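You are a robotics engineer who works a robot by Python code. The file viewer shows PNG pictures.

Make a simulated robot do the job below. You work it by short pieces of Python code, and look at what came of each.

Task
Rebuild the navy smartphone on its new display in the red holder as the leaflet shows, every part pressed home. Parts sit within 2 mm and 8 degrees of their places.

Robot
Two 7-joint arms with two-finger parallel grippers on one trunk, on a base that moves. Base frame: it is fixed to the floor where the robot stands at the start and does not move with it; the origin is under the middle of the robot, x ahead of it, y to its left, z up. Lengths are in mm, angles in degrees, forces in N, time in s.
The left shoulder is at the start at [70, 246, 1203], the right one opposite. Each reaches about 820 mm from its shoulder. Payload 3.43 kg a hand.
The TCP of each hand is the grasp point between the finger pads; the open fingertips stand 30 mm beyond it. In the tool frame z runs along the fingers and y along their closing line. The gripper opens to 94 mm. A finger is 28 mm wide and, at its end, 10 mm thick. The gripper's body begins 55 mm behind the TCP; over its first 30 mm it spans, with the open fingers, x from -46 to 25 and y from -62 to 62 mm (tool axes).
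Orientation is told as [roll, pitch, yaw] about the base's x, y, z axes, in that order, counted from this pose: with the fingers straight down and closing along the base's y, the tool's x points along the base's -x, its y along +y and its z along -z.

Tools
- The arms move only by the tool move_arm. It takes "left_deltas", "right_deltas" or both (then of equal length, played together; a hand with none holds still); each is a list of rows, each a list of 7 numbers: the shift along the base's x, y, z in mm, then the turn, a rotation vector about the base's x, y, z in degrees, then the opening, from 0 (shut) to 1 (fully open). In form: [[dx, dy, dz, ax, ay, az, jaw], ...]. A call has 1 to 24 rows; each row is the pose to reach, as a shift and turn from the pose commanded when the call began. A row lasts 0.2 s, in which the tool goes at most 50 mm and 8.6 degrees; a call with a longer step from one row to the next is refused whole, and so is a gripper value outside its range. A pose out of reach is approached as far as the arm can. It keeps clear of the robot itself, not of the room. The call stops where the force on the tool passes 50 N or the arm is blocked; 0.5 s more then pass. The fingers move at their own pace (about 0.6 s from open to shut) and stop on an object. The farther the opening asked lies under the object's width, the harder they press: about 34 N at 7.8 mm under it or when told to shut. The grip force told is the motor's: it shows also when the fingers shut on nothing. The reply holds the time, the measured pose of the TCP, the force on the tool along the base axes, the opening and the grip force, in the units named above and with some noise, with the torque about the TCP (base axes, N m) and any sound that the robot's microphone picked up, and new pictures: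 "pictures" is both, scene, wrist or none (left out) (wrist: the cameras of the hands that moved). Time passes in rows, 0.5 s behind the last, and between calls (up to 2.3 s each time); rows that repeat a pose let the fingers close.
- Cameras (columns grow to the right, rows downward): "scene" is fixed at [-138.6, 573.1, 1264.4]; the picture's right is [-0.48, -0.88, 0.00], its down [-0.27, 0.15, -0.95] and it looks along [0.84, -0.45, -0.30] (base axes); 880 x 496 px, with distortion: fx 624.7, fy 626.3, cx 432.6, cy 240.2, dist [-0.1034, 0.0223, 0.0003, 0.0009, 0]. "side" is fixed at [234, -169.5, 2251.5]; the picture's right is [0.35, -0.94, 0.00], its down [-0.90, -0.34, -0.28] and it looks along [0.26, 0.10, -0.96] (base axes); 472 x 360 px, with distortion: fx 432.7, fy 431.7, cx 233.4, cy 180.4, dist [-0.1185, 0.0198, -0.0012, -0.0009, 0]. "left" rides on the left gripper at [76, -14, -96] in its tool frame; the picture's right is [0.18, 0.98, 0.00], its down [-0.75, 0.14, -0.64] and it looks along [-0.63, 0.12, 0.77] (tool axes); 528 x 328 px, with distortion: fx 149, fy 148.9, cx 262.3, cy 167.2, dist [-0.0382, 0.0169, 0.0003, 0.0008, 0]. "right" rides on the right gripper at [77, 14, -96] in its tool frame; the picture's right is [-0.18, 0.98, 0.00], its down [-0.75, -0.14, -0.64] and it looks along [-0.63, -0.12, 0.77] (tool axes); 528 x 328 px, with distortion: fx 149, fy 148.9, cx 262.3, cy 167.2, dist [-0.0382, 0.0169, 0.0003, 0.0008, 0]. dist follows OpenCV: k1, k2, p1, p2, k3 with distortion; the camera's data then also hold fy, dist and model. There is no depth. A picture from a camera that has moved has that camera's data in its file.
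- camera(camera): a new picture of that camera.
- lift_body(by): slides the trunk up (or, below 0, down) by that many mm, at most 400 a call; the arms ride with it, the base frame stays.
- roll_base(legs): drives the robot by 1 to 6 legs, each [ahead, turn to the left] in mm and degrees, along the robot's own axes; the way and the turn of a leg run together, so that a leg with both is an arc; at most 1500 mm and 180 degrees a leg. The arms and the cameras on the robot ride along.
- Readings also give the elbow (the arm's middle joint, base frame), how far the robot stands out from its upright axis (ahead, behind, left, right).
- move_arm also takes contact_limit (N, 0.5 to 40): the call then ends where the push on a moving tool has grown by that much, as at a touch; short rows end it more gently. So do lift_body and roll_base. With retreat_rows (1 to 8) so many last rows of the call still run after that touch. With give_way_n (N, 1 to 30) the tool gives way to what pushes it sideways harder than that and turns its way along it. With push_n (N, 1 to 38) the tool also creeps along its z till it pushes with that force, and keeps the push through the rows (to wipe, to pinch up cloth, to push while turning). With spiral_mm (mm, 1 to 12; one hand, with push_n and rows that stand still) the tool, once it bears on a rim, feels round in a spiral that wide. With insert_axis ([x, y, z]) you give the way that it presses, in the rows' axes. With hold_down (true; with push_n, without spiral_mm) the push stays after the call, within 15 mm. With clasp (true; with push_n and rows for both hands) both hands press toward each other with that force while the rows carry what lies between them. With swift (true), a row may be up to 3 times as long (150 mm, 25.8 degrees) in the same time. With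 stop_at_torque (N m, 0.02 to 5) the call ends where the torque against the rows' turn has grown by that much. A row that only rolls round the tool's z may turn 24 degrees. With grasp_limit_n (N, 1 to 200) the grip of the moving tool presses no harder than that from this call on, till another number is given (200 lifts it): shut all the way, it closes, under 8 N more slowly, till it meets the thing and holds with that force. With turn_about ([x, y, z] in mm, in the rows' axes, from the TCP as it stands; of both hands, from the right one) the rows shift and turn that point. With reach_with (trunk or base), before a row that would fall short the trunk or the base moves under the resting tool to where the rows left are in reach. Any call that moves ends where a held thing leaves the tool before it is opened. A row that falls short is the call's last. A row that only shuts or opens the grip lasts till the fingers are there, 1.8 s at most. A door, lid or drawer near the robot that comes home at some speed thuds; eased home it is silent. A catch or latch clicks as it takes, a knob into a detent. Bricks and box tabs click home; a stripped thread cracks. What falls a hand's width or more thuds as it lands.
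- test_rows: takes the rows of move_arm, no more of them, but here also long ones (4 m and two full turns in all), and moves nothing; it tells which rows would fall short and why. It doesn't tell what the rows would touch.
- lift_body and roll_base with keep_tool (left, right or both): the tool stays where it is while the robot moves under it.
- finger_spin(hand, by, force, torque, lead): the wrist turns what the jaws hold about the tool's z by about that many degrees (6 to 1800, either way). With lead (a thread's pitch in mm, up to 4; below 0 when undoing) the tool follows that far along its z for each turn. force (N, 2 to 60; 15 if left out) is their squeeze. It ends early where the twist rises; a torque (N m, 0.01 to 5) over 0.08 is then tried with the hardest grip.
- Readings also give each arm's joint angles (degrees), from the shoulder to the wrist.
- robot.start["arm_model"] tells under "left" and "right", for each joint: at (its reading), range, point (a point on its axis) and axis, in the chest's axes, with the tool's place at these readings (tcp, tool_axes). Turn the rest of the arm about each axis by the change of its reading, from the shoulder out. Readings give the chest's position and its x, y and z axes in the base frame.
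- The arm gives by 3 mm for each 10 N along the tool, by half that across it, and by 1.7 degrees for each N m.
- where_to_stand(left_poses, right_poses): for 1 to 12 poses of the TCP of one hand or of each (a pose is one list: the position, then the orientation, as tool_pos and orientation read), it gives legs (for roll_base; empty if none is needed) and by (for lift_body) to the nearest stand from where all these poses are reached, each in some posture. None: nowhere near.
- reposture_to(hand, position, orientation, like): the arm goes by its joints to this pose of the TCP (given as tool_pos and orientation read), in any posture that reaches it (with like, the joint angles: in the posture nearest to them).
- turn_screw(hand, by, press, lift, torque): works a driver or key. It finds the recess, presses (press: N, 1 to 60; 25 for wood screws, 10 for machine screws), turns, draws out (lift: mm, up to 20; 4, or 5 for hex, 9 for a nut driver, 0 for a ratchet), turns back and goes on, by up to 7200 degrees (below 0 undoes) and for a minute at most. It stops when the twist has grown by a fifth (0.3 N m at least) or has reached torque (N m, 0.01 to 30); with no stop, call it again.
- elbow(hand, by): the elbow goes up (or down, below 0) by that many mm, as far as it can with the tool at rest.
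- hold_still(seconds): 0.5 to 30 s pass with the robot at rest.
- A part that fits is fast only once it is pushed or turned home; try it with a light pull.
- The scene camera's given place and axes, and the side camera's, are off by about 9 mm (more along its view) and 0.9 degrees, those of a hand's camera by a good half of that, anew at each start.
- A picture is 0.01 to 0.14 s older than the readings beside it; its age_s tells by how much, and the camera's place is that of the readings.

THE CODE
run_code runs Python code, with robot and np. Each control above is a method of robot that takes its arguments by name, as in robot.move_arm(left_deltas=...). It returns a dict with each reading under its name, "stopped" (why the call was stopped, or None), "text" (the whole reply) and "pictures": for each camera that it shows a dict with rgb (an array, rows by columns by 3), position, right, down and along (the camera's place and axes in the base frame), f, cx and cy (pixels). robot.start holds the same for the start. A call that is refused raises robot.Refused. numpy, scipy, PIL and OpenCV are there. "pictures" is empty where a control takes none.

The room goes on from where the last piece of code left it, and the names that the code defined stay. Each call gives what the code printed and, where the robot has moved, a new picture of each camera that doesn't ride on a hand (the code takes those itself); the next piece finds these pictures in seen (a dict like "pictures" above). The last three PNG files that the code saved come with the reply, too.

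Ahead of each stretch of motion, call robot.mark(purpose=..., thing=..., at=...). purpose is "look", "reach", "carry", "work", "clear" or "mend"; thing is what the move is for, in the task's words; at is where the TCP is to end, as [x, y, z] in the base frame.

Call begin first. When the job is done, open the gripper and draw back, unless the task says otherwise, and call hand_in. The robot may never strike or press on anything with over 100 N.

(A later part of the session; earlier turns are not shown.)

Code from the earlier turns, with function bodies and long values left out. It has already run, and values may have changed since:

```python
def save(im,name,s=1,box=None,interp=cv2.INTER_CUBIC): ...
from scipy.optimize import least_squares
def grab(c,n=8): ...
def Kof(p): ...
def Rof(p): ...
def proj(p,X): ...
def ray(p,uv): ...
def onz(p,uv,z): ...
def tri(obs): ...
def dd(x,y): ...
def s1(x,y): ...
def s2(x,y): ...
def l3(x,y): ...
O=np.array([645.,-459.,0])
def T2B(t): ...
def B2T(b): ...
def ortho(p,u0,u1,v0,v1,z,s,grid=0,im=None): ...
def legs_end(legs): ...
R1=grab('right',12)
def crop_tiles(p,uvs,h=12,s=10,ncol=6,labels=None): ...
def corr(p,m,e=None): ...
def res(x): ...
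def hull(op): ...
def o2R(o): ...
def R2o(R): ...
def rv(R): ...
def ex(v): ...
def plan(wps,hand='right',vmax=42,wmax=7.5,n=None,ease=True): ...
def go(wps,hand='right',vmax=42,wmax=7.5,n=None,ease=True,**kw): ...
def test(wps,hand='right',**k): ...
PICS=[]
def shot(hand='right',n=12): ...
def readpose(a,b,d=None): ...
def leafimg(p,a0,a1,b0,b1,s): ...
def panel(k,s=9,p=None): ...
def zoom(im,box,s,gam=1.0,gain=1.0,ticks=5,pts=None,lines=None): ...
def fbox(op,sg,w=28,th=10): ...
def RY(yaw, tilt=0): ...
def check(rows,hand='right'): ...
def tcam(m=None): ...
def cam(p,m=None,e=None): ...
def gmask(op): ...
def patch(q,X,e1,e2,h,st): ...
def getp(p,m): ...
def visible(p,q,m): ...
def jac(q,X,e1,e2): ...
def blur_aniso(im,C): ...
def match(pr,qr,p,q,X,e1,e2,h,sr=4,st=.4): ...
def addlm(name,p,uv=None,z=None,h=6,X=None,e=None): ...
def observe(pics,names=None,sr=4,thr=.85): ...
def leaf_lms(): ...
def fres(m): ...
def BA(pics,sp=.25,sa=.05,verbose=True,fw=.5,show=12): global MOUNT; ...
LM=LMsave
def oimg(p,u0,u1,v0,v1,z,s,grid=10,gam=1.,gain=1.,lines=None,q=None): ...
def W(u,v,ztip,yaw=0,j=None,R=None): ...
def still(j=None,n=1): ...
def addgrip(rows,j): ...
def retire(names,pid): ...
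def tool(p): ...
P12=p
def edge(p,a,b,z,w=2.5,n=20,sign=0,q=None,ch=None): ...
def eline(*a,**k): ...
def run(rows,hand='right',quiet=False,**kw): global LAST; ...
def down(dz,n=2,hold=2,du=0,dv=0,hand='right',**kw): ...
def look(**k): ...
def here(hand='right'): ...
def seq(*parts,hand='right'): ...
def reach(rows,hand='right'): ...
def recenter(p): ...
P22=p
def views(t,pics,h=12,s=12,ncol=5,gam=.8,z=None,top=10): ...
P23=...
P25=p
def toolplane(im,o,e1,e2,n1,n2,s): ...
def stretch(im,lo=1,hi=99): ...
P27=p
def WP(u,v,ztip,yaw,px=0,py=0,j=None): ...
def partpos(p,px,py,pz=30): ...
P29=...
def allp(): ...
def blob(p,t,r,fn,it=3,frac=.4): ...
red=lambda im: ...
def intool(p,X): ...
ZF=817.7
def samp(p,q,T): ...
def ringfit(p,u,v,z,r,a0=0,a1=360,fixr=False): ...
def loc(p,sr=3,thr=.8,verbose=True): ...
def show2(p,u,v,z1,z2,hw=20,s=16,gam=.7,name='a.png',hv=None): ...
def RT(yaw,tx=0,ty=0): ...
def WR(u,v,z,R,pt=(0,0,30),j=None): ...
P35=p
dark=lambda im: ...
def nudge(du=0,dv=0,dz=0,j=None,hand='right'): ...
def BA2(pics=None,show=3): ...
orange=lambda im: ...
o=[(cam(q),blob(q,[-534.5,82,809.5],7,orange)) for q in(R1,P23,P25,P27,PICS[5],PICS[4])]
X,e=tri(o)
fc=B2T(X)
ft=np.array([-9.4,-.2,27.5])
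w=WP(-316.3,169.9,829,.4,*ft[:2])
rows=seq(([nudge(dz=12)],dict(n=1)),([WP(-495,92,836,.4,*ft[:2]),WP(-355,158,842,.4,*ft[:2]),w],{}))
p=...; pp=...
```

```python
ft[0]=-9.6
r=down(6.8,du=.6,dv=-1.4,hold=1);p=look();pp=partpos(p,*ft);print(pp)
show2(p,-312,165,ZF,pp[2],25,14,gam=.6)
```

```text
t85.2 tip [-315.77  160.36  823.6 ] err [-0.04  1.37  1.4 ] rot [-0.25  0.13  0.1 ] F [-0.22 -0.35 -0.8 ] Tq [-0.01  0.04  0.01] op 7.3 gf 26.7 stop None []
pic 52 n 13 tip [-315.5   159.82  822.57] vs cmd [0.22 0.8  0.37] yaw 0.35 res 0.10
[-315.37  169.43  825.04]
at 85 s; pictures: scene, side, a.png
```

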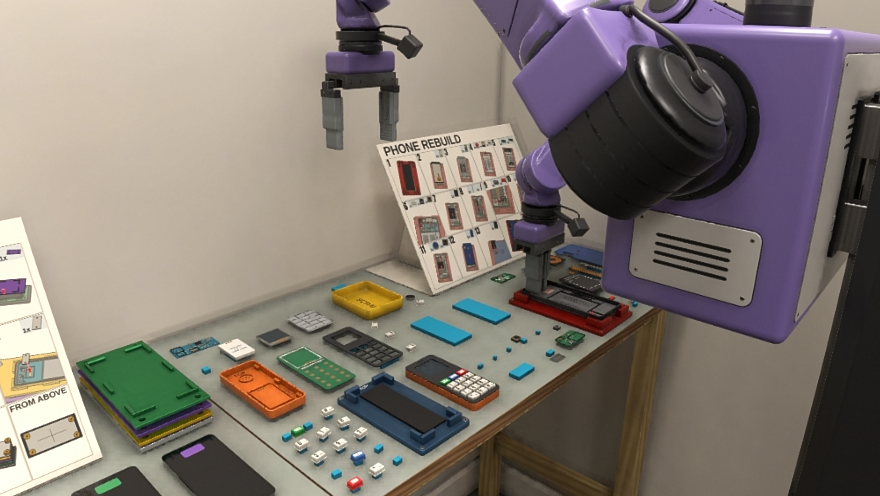

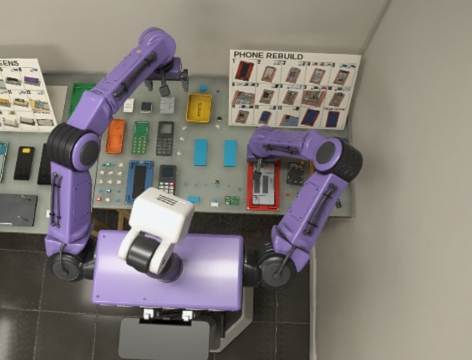

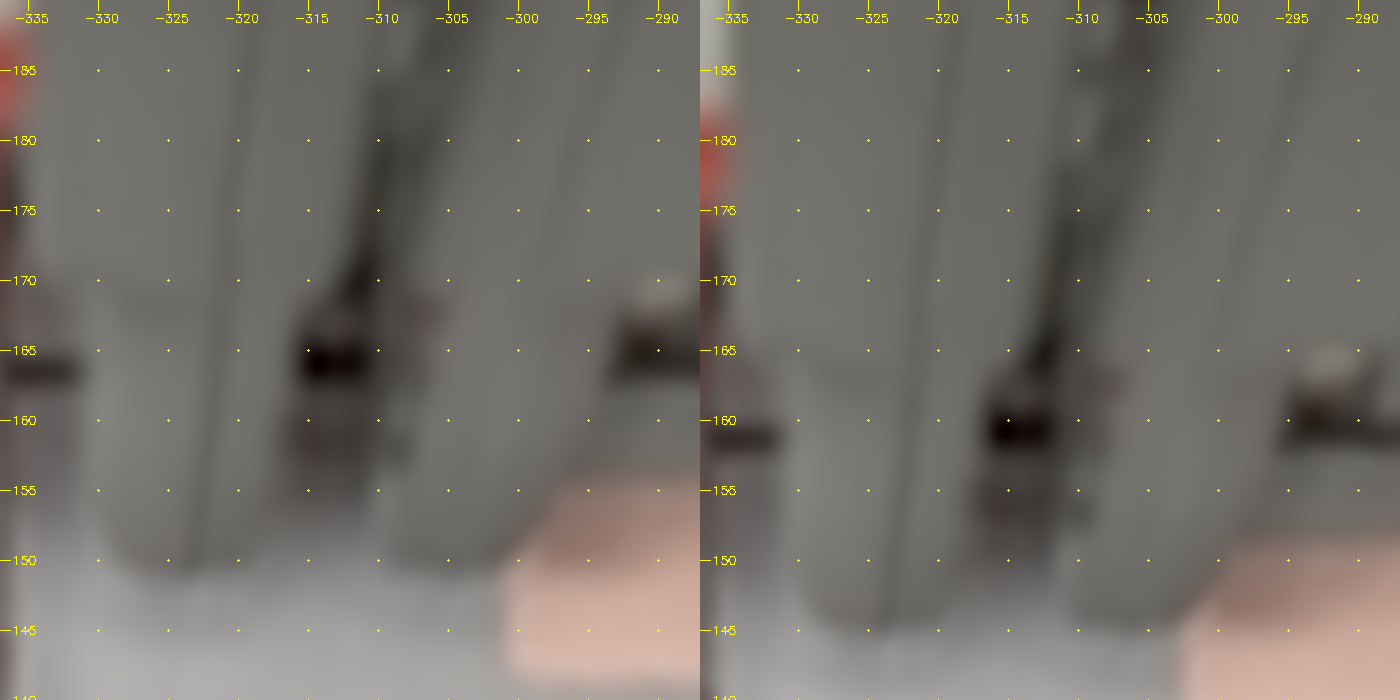

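```python
r=run(seq(([nudge(-.6,.3,-.6)],dict(n=1)),([nudge(-.6,.3,-4.4)],dict(n=2)),('hold',2)));p=look();pp=partpos(p,*ft);print(pp)
show2(p,-312,165,ZF,pp[2],25,14,gam=.6)
```

```text
t86.2 tip [-316.19  160.25  819.6 ] err [0.09 0.9  1.8 ] rot [-0.32  0.    0.  ] F [ 0.36 -1.    4.72] Tq [ 0.01 -0.12 -0.01] op 7.3 gf 26.0 stop None []
pic 53 n 13 tip [-315.7   160.37  819.94] vs cmd [0.59 0.99 2.14] yaw 0.33 res 0.12
[-315.57  169.97  822.44]
at 86 s; pictures: scene, side, a.png
```

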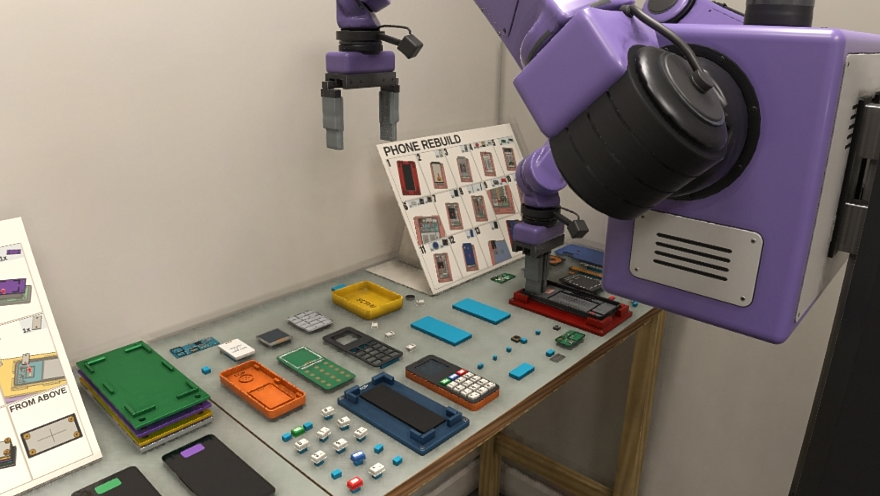

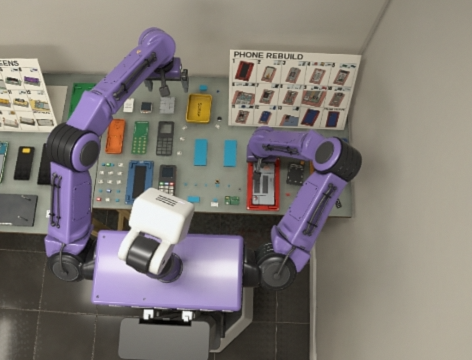

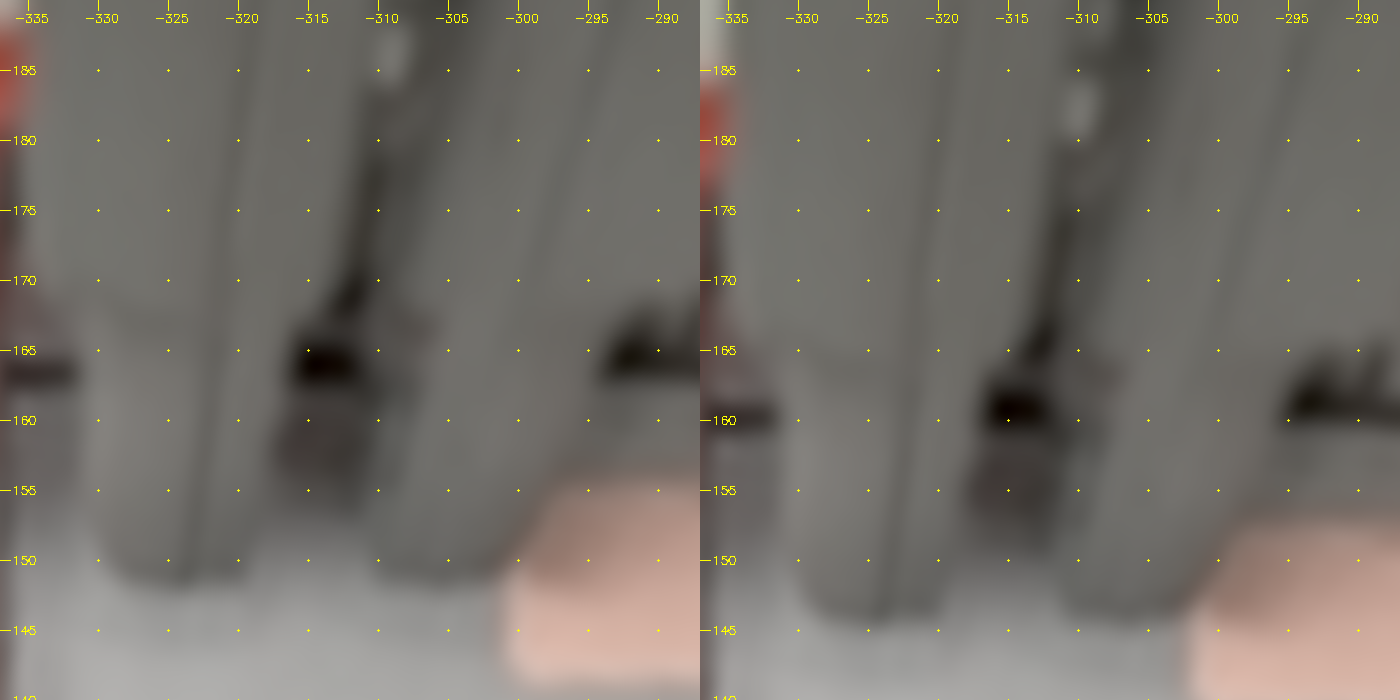

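```python
robot.mark(purpose='work',thing='front camera',at=T2B([-315.8,160,852]).tolist())
r=run(seq(([nudge(0,0,1.6)],dict(n=1)),('grip',13),([nudge(0,0,8,15)],dict(n=1))));p=look();P54=p
show2(p,-312,168,ZF,822,25,14,gam=.6);print(B2T(onz(cam(p),blob(p,[-315.8,169.7,822],6,orange),822)))
```

```text
t87.9 tip [-315.94  159.66  827.5 ] err [0.44 0.37 1.7 ] rot [-0.16  0.16 -0.1 ] F [ 0.   0.  -0.5] Tq [-0.   -0.01 -0.04] op 15.6 gf 0.1 stop None []
pic 54 n 13 tip [-316.68  159.99  825.93] vs cmd [-0.46  0.72  0.13] yaw 0.36 res 0.10
[-315.43  169.28  822.  ]
at 88 s; pictures: scene, side, a.png
```

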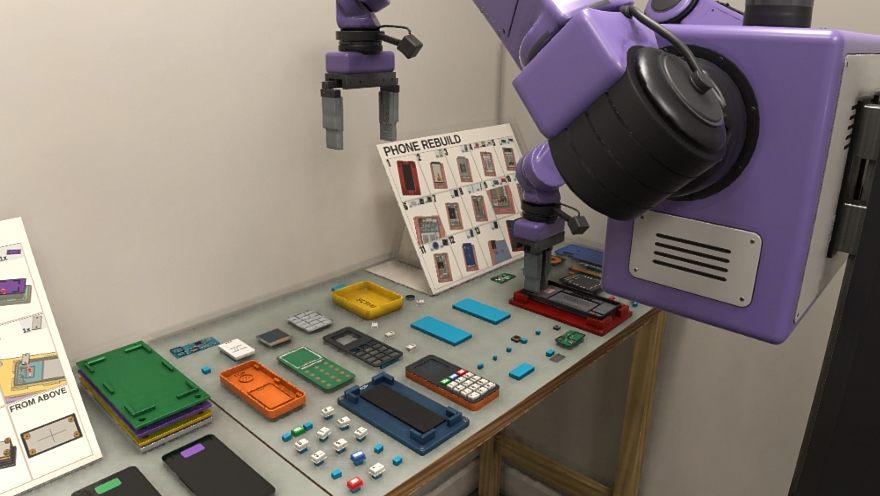

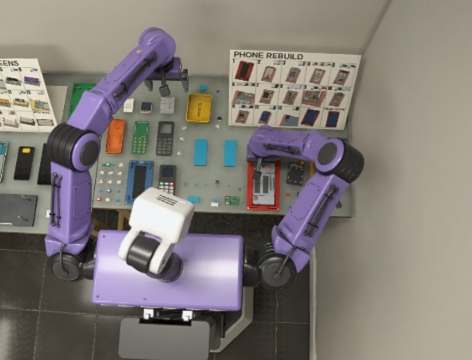

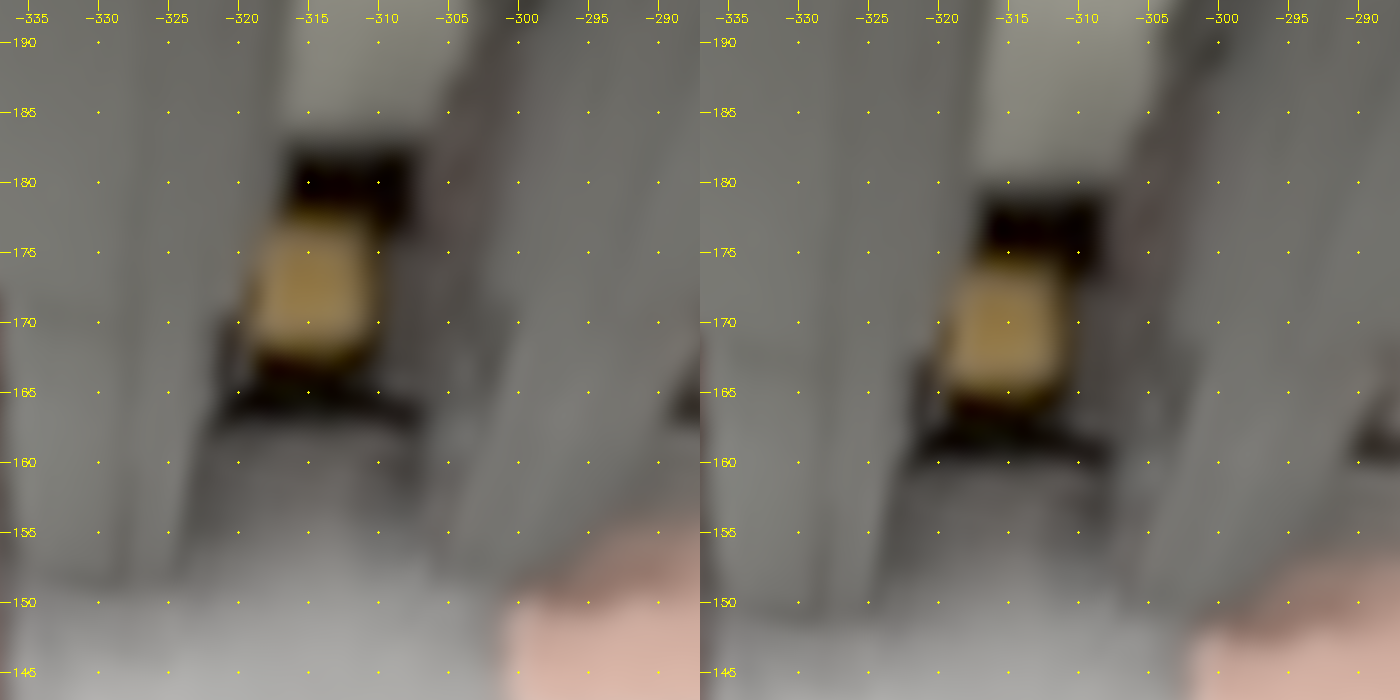

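```python
h=here()
r=run(seq(('grip',0),([W(-316.0,158.6,815.8,.4)],dict(n=4)),('hold',2)));p=look()
```

```text
t90.1 tip [-316.46  160.88  820.9 ] err [-0.51  2.18  5.1 ] rot [-0.03 -0.22  0.1 ] F [-0.03 -0.25 11.67] Tq [ 0.15 -0.02 -0.01] op 0.1 gf 26.5 stop None []
pic 55 n 13 tip [-316.71  160.15  821.19] vs cmd [-0.9   1.45  5.39] yaw 0.35 res 0.09
at 90 s; pictures: scene, side
```

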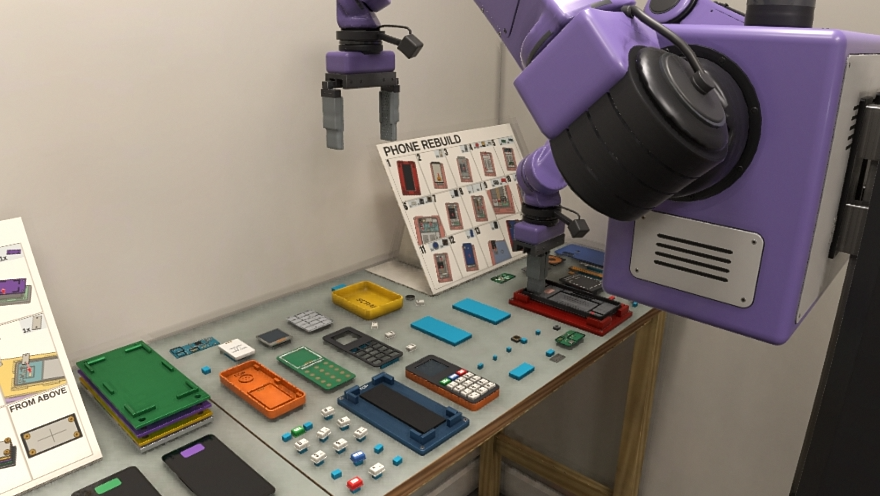

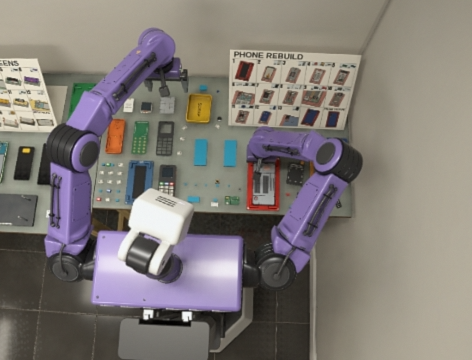

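```python
r=run(seq(([W(-316.0,159.3,824,.4,0)],dict(n=1)),('grip',13),([W(-315.9,159.3,819.2,.4)],dict(n=2)),('hold',1),('grip',0)),grasp_limit_n=6);p=look()
r=run(seq(([nudge(dz=2.6)],dict(n=2)),('hold',3)));p=look()
show2(p,-312,168,ZF,822,25,14,gam=.6)
```

```text
t92.3 tip [-315.78  160.33  822.1 ] err [0.12 1.13 2.9 ] rot [-0.06  0.19  0.  ] F [0.83 0.46 2.71] Tq [ 0.04 -0.06 -0.02] op 8.4 gf 3.8 stop None []
pic 56 n 12 tip [-315.6   160.12  819.81] vs cmd [0.17 0.97 0.61] yaw 0.37 res 0.10
t93.4 tip [-315.69  160.27  822.2 ] err [0.31 1.07 0.4 ] rot [0.13 0.25 0.1 ] F [-0.25 -0.25  0.38] Tq [ 0.02 -0.03  0.01] op 8.4 gf 3.4 stop None []
pic 57 n 12 tip [-316.25  159.49  821.48] vs cmd [-0.44  0.35 -0.32] yaw 0.40 res 0.12
at 93 s; pictures: scene, side, a.png
```

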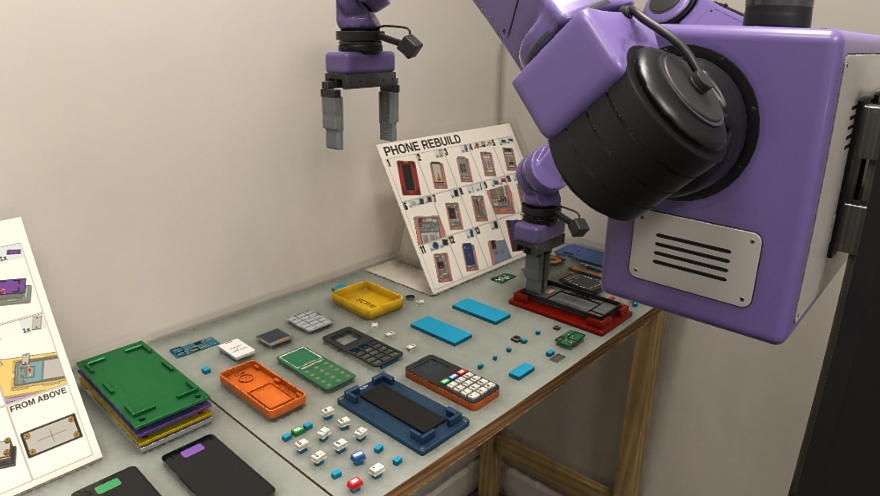

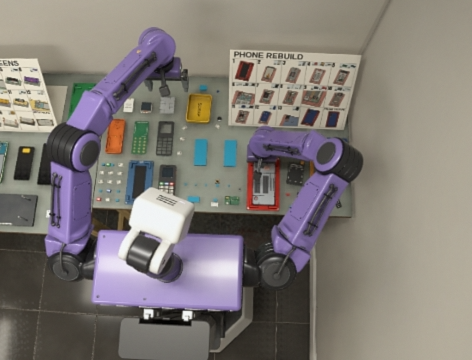

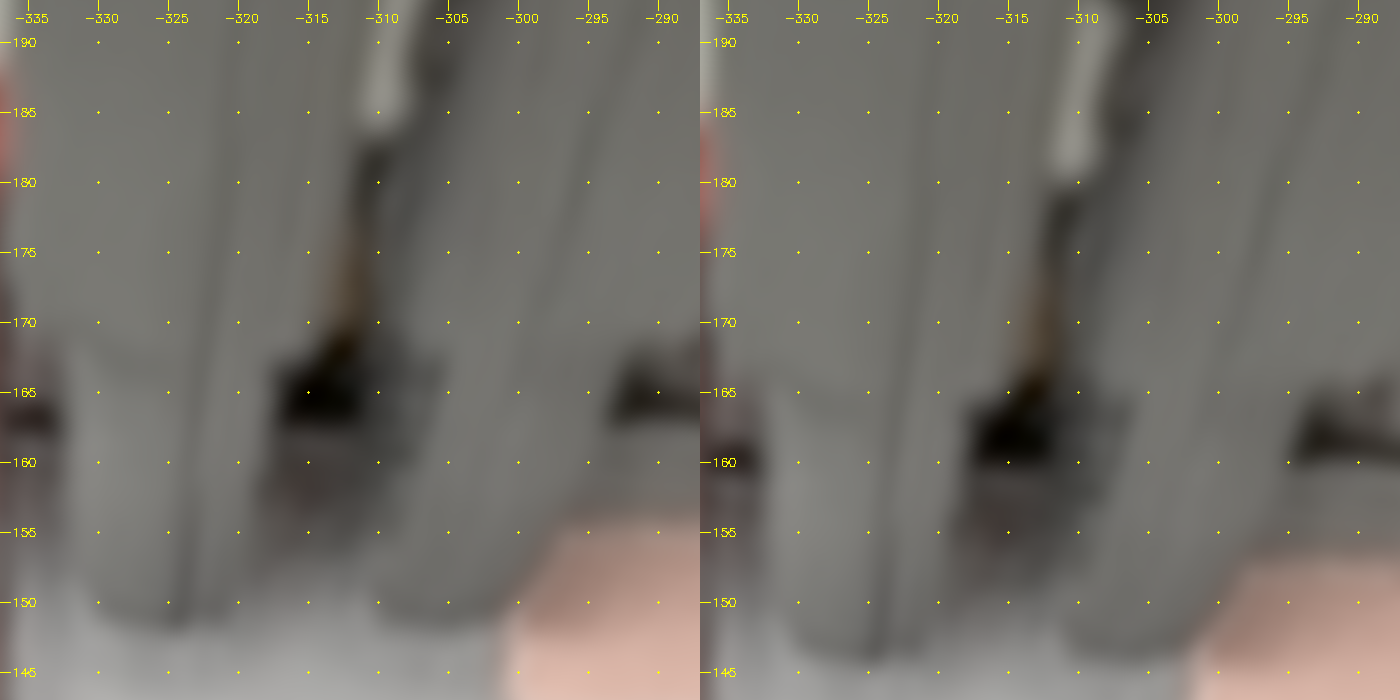

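```python
r=run(seq(([W(-315.8,159.4,819.0,.4)],dict(n=2)),('hold',1),('grip',13),([W(-316.0,159.0,825,.4)],dict(n=1)),('grip',0),([W(-315.8,158.8,810.5,.4)],dict(n=6)),('hold',4)),grasp_limit_n=10);p=look()
```

```text
t97.3 tip [-315.97  160.76  821.7 ] err [-0.33  1.54 11.2 ] rot [-0.03 -0.85 -0.  ] F [ 5.98 -1.46 27.77] Tq [ 0.17 -0.13 -0.04] op 0.0 gf 0.0 stop None []
pic 58 n 14 tip [-316.11  159.92  821.25] vs cmd [-0.47  0.7  10.75] yaw 0.36 res 0.11
at 97 s; pictures: scene, side
```

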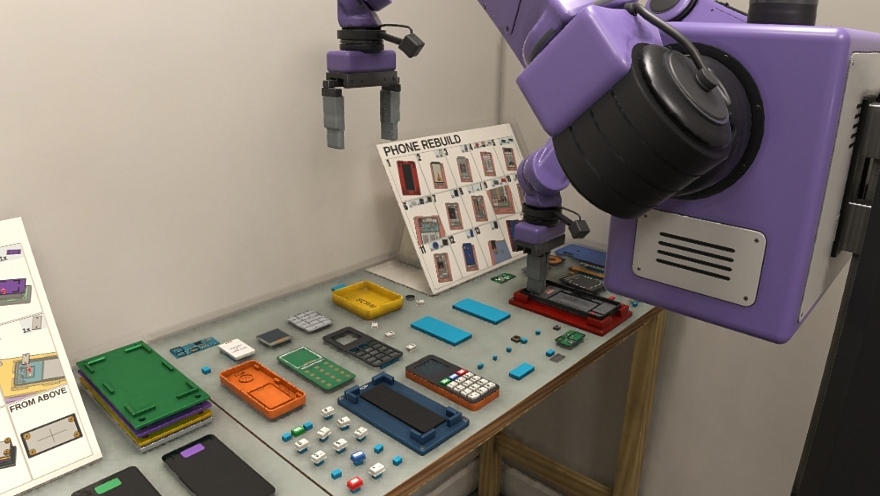

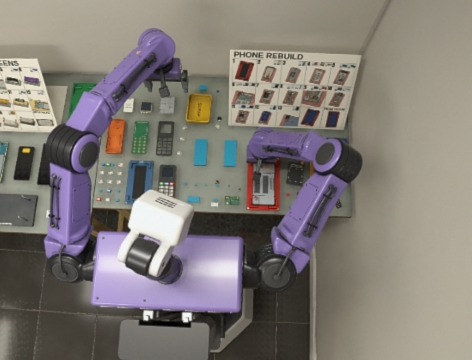

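```python
robot.mark(purpose='clear',thing='front camera',at=T2B([-316,160,865]).tolist())
r=run(seq(([W(-315.8,159.2,822,.4)],dict(n=2)),([W(-318,158,836,.4,30)],dict(n=2))));p=look()
print(B2T(onz(cam(p),blob(p,[-315.8,169.7,821.7],6,orange),821.7)))
save(np.vstack([np.hstack([oimg(q,-440,-370,5,55,807.5,11,5,gam=.9) for q in qs]) for qs in[(P29,P12),(P23,P35)]]),'a.png')
for q in(P29,P12,P23,P35): d=B2T(cam(q)['position'])-[-405,30,807.5];print(d/d[2])
save(oimg(P22,-345,-250,5,60,ZF,14,5,gam=1.),'b.png')
```

```text
t98.7 tip [-318.87  158.46  835.7 ] err [-0.93  0.51 -0.3 ] rot [-0.13  0.06 -0.1 ] F [0.09 0.29 0.4 ] Tq [ 0.02  0.03 -0.02] op 30.0 gf 0.1 stop None []
pic 59 n 14 tip [-318.23  158.27  836.29] vs cmd [-0.21  0.31  0.29] yaw 0.32 res 0.29
[-320.61  174.56  821.7 ]
[0.01 0.17 1.  ]
[ 0.6  -0.11  1.  ]
[-0.87 -0.07  1.  ]
[-0.   0.1  1. ]
at 99 s; pictures: scene, side, a.png, b.png
```

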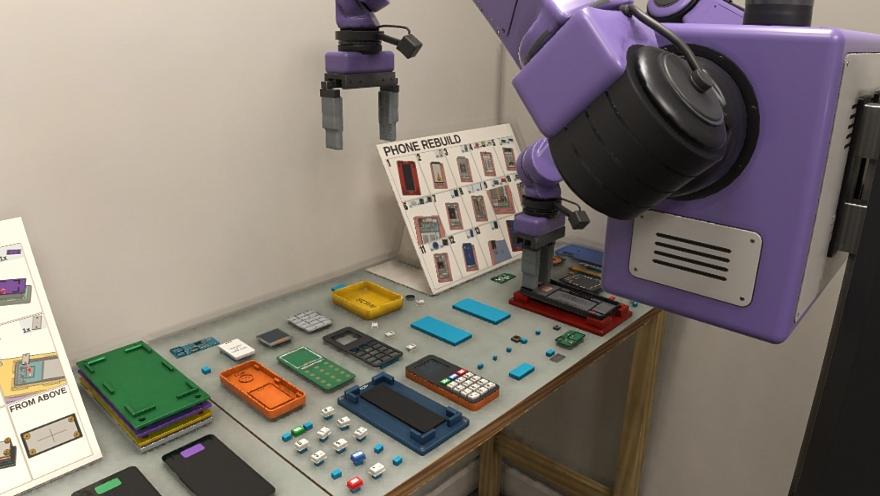

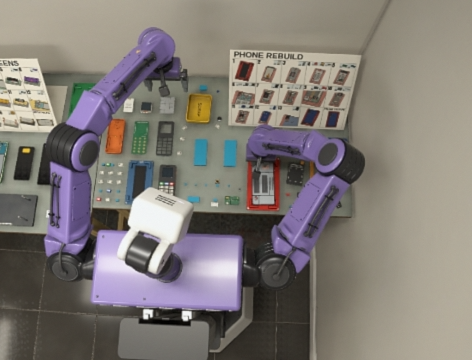

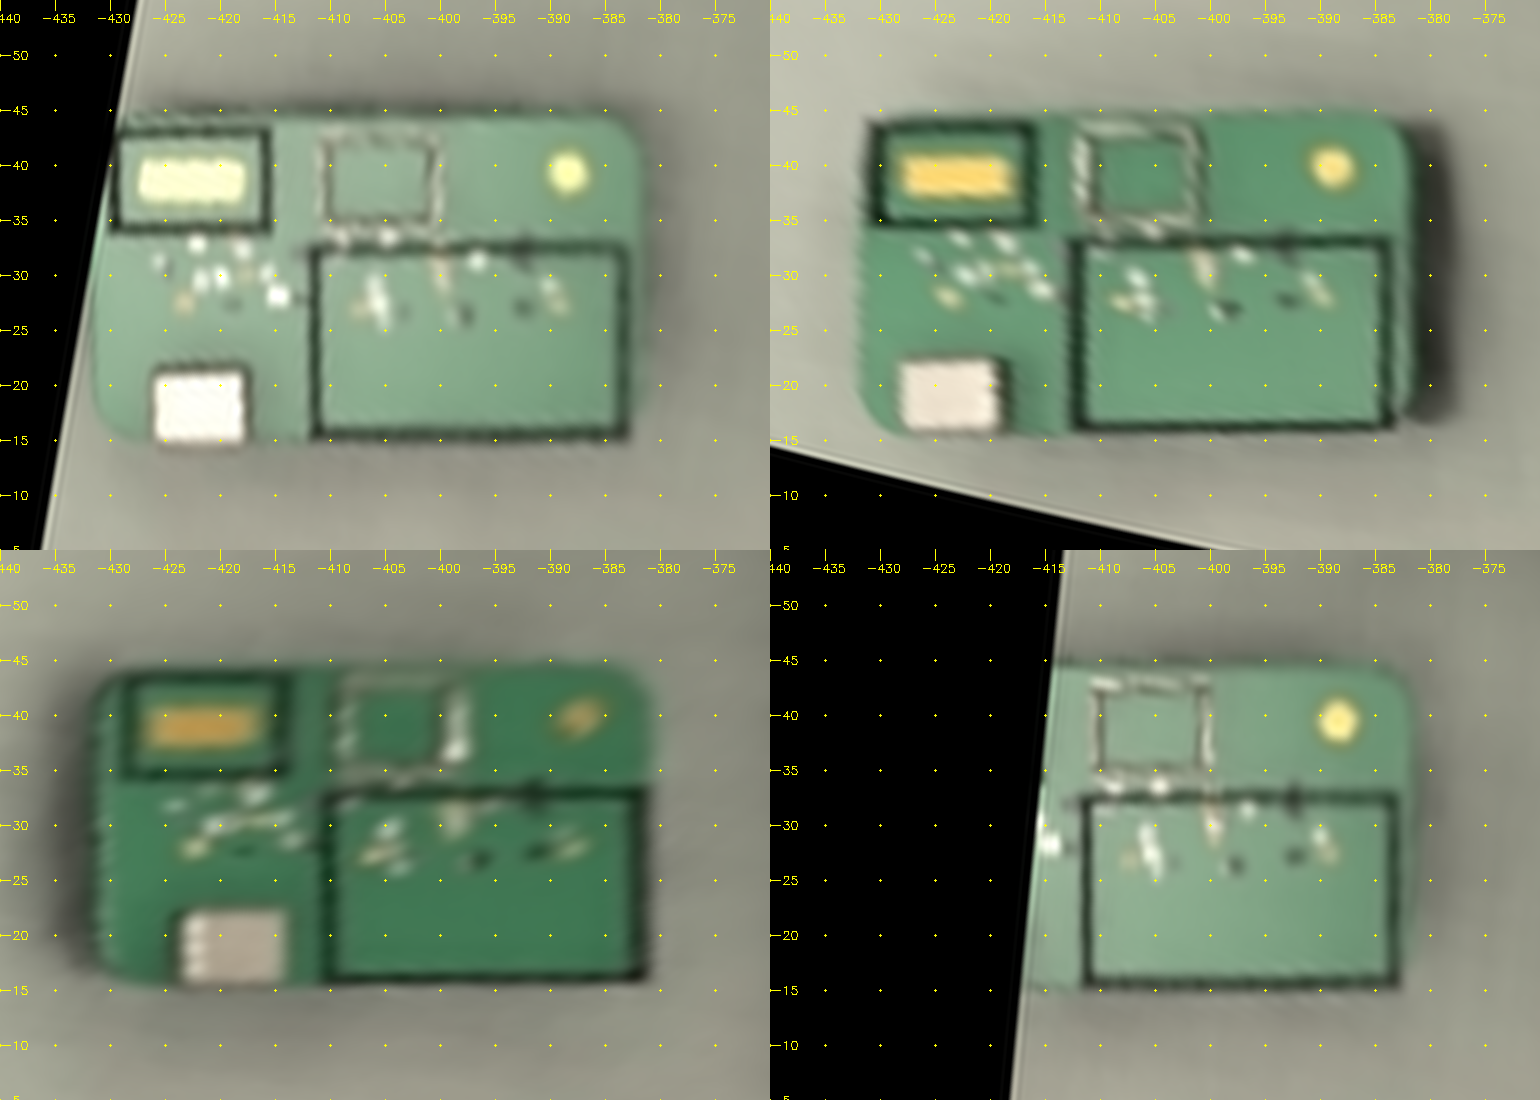

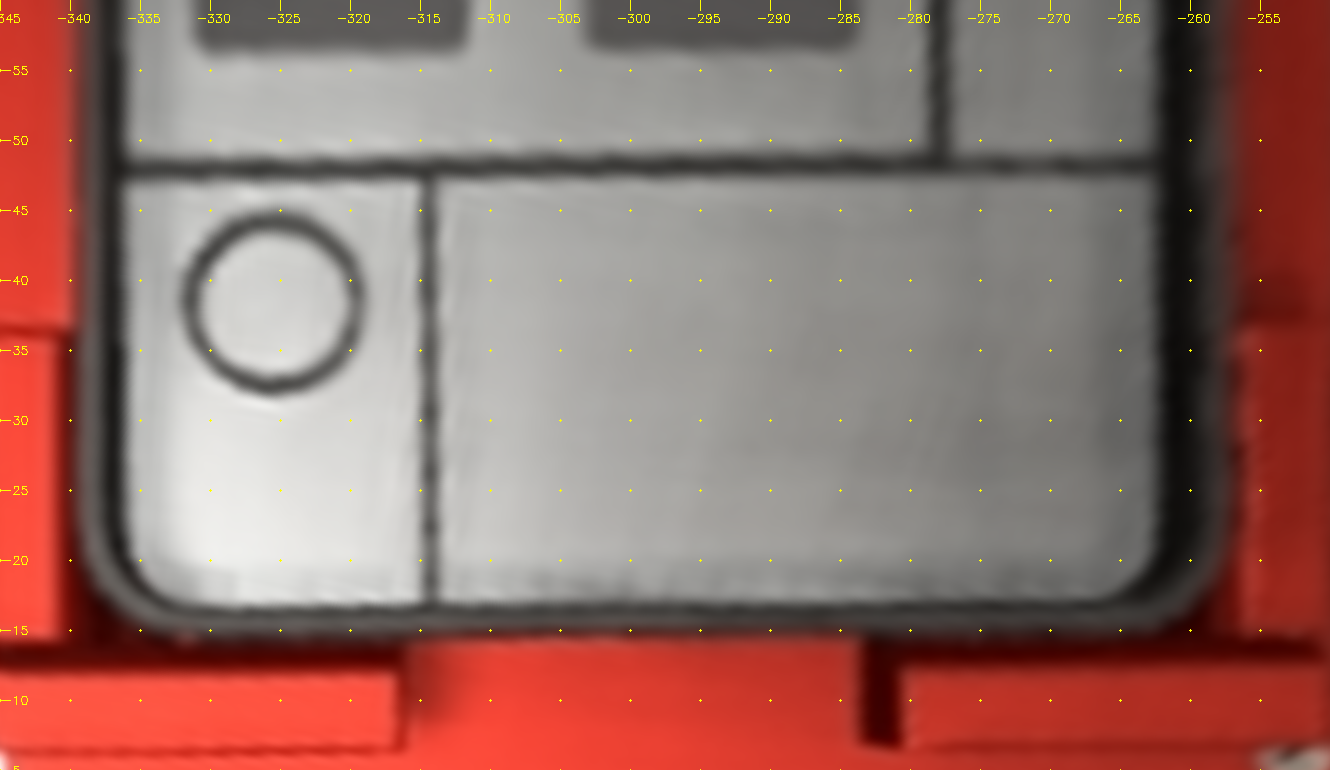

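```python
save(p['rgb'],'r.png',3);show2(p,-305,165,ZF,821.7,35,10,gam=.7)
for n in p['used']: print(n,B2T(LM[n]['X']),proj(cam(p),LM[n]['X'])-LM[n]['obs'][id(p)][1])
```

```text
coilc [-119.15  251.17  808.23] [0.51 0.41]
cam2 [-379.82   70.32  805.52] [0.19 0.18]
cam1 [-458.29   94.84  805.1 ] [-0.25 -0.07]
lsp [-169.64   58.53  811.68] [0.24 0.13]
cap [-213.93   58.92  806.85] [0.26 0.02]
blk1 [-420.29   83.21  802.91] [0.47 0.06]
blk2 [-124.65   59.02  804.54] [-0.19 -0.01]
cam1b [-460.39   95.81  805.23] [ 0.2  -0.03]
FtB [-293.75   91.26  817.63] [-1.8  -1.76]
FtT [-306.65  118.92  817.84] [-2.91 -1.65]
FtAt [-314.66  119.01  817.95] [-3.01 -1.23]
FtBt [-286.75  119.3   817.64] [-2.67 -2.28]
cam2b [-381.22   71.03  805.52] [0.27 0.33]
dblk [-400.22  155.66  802.93] [-0.3   0.57]
at 99 s; pictures: r.png, a.png
```

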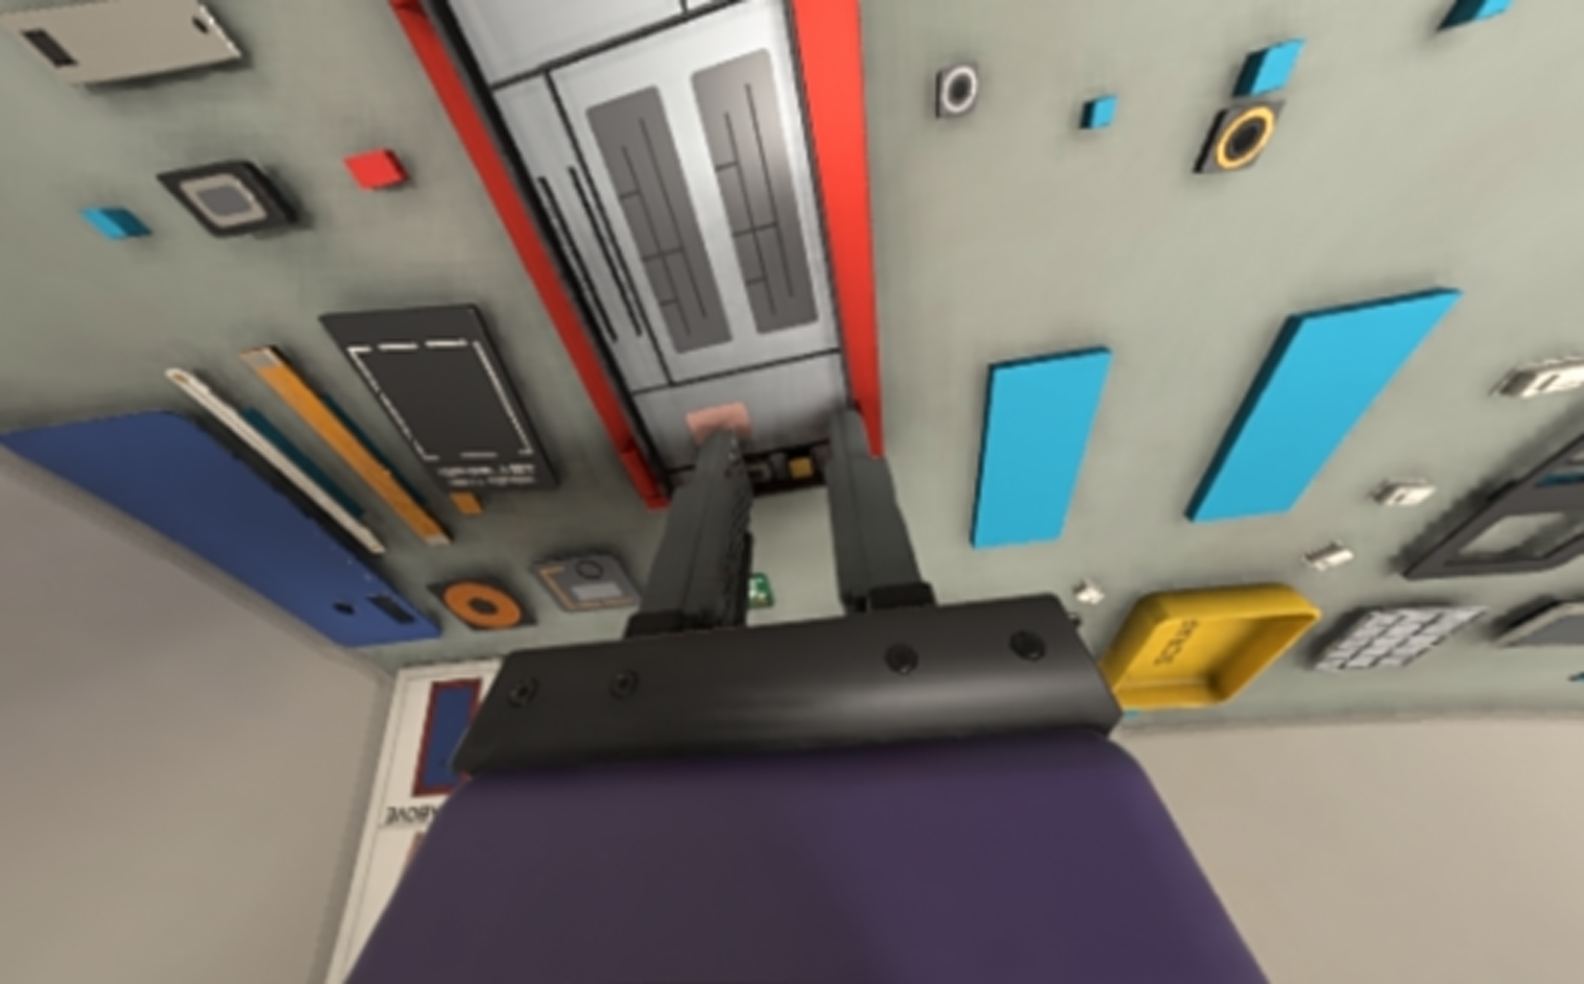

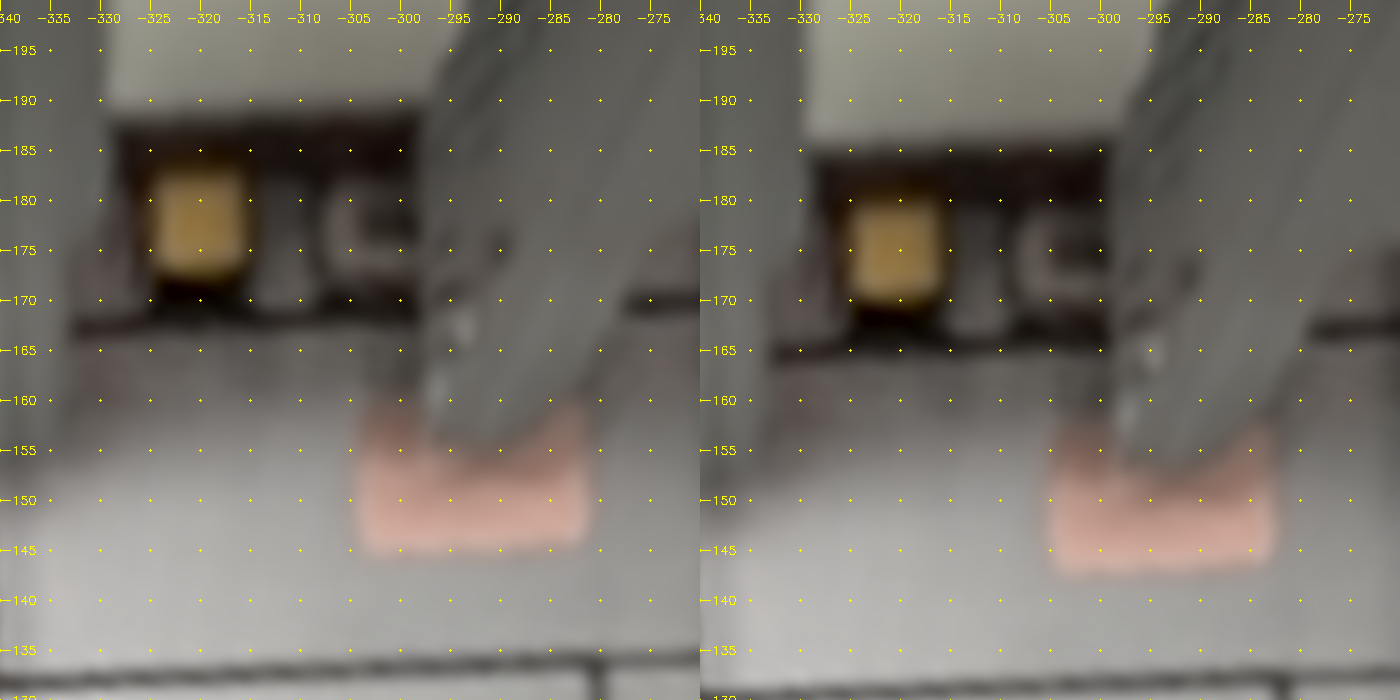

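```python
P59=p
FR=[n for n in LM if n.startswith('F')]
for n in FR: LM[n]['obs'].pop(id(p),None);LM[n]['t1s']=LM[n]['t1'];LM[n]['t1']=min(LM[n]['t1'],58)
p['e']=np.zeros(6);loc(p)
# frame pose from matched features
ref=P22;qr=cam(ref);q=cam(p)
feat={'tAbl':(-331.2,56.3),'tAbr':(-311.5,56.5),'tBbl':(-303.2,56.5),'tBbr':(-283.6,56.7)}
man=[((-331.2,56.3),(770,48)),((-311.5,56.5),(691,71)),((-303.2,56.5),(657,86)),((-283.6,56.7),(587,109)),((-331.6,119),(820,319)),((-312,119.2),(760,335)),((-303.7,119.3),(733,340)),((-284.1,119.4),(677,353)),((-300.4,141.2),(747,403)),((-278.3,141.3),(687,414))]
Xf=np.array([T2B([a,b,ZF]) for (a,b),_ in man]+[T2B([-315.7,169.6,821.7])]);uv=np.array([l3(*b) for a,b in man]+[l3(801,467)])
C=T2B([-299.6,97,ZF])
f=lambda x:(proj(q,C+x[:3]+(Xf-C)@ex(x[3:]).T)-uv).ravel()
so=least_squares(f,np.zeros(6));print(B2T(O+so.x[:3]),B2T(O+so.x[3:]),np.abs(so.fun).max())
for c in[(-338,15),(-261,15.5),(-339,179),(-262,179.5)]:
    X=T2B([*c,ZF]);print(c,B2T(C+so.x[:3]+ex(so.x[3:])@(X-C))-B2T(X))
sc=grab('scene',12);save(zoom(sc['rgb'],(500,260,640,345),10,.7,1.2),'c.png')
save(oimg(p,-370,-230,20,205,ZF,6,gam=.7),'b.png')
```

```text
pic 59 n 9 tip [-318.63  158.38  836.19] vs cmd [-0.68  0.45  0.19] yaw 0.33 res 0.12
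[-3.46  1.26  4.78] [1.54 1.76 2.55] 1.057052557831753
(-338, 15) [ 0.22 -0.35  3.67]
(-261, 15.5) [0.08 3.1  1.37]
(-339, 179) [-7.02 -0.62  8.22]
(-262, 179.5) [-7.15  2.84  5.92]
at 99 s; pictures: c.png, b.png
```

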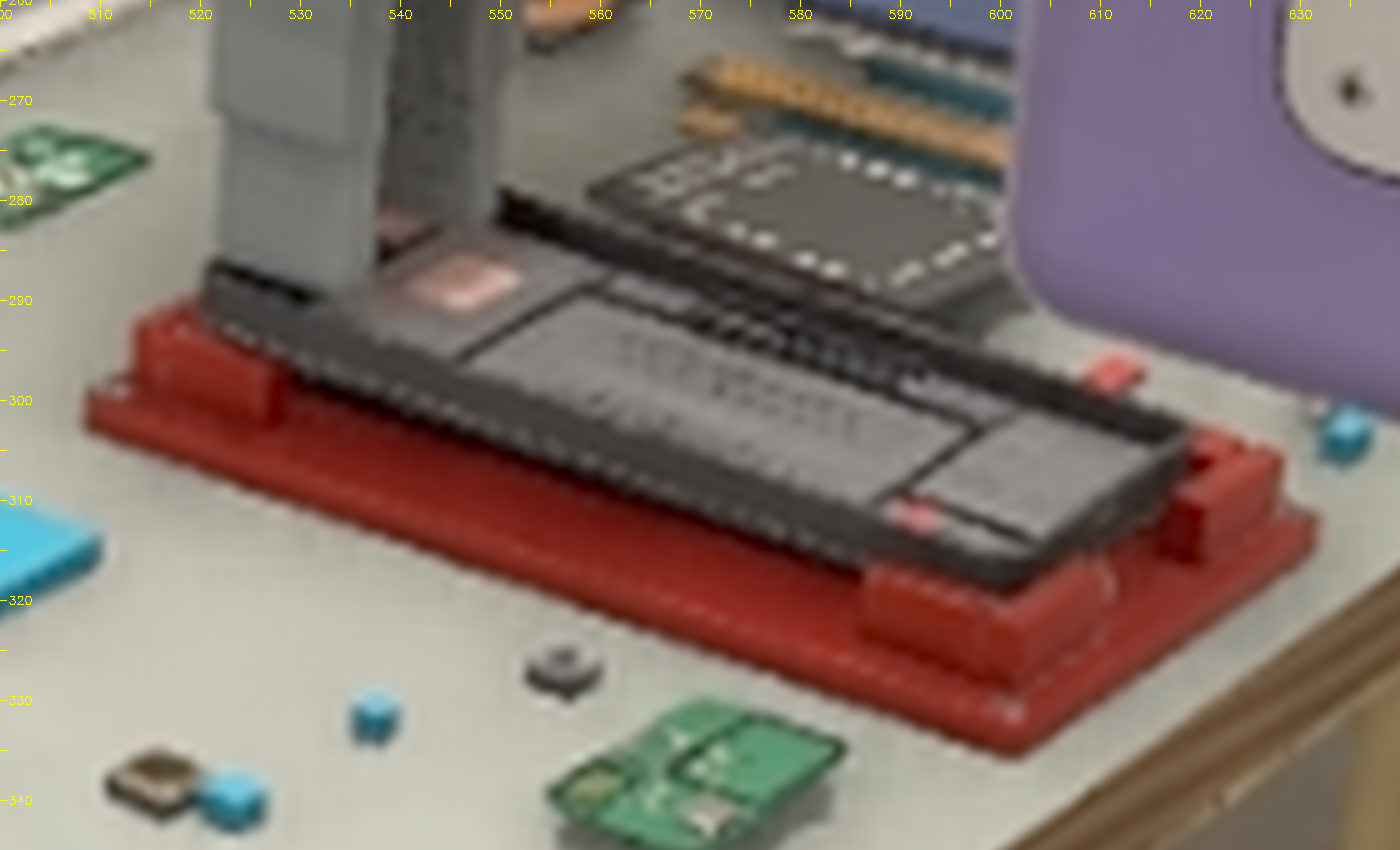

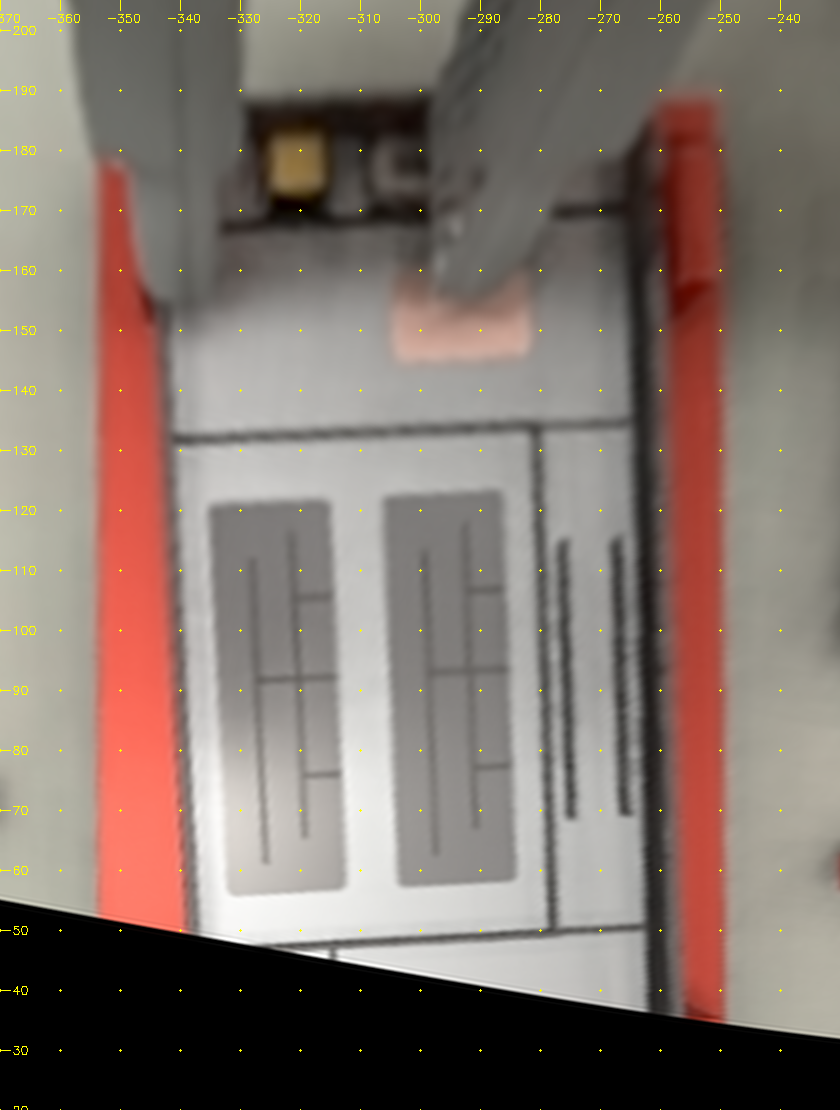

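```python
xs=so.x.copy();Rph=ex(xs[3:])@RY(.4);Cc=B2T(C+xs[:3]);print(Cc)
robot.mark(purpose='mend',thing='phone in the holder',at=T2B([Cc[0],Cc[1],850]).tolist())
r=run(seq(([nudge(dz=10)],dict(n=1)),([WR(Cc[0],Cc[1],842,Rph,j=92)],dict(n=4)),('grip',92)));p=look();P60=p
save(oimg(p,-370,-230,-5,205,Cc[2],6,gam=.7),'b.png')
```

```text
[-303.06   98.26  822.48]
t100.1 tip [-303.28   98.79  843.22] err [-0.28  0.57  1.22] rot [-0.14  0.04 -0.03] F [-1.08  0.56 -0.3 ] Tq [-0.03 -0.03  0.04] op 92.1 gf 0.1 stop None []
pic 60 n 20 tip [-303.91   98.99  842.09] vs cmd [-0.95  0.76  0.1 ] yaw 2.96 res 0.05
at 100 s; pictures: scene, side, b.png
```

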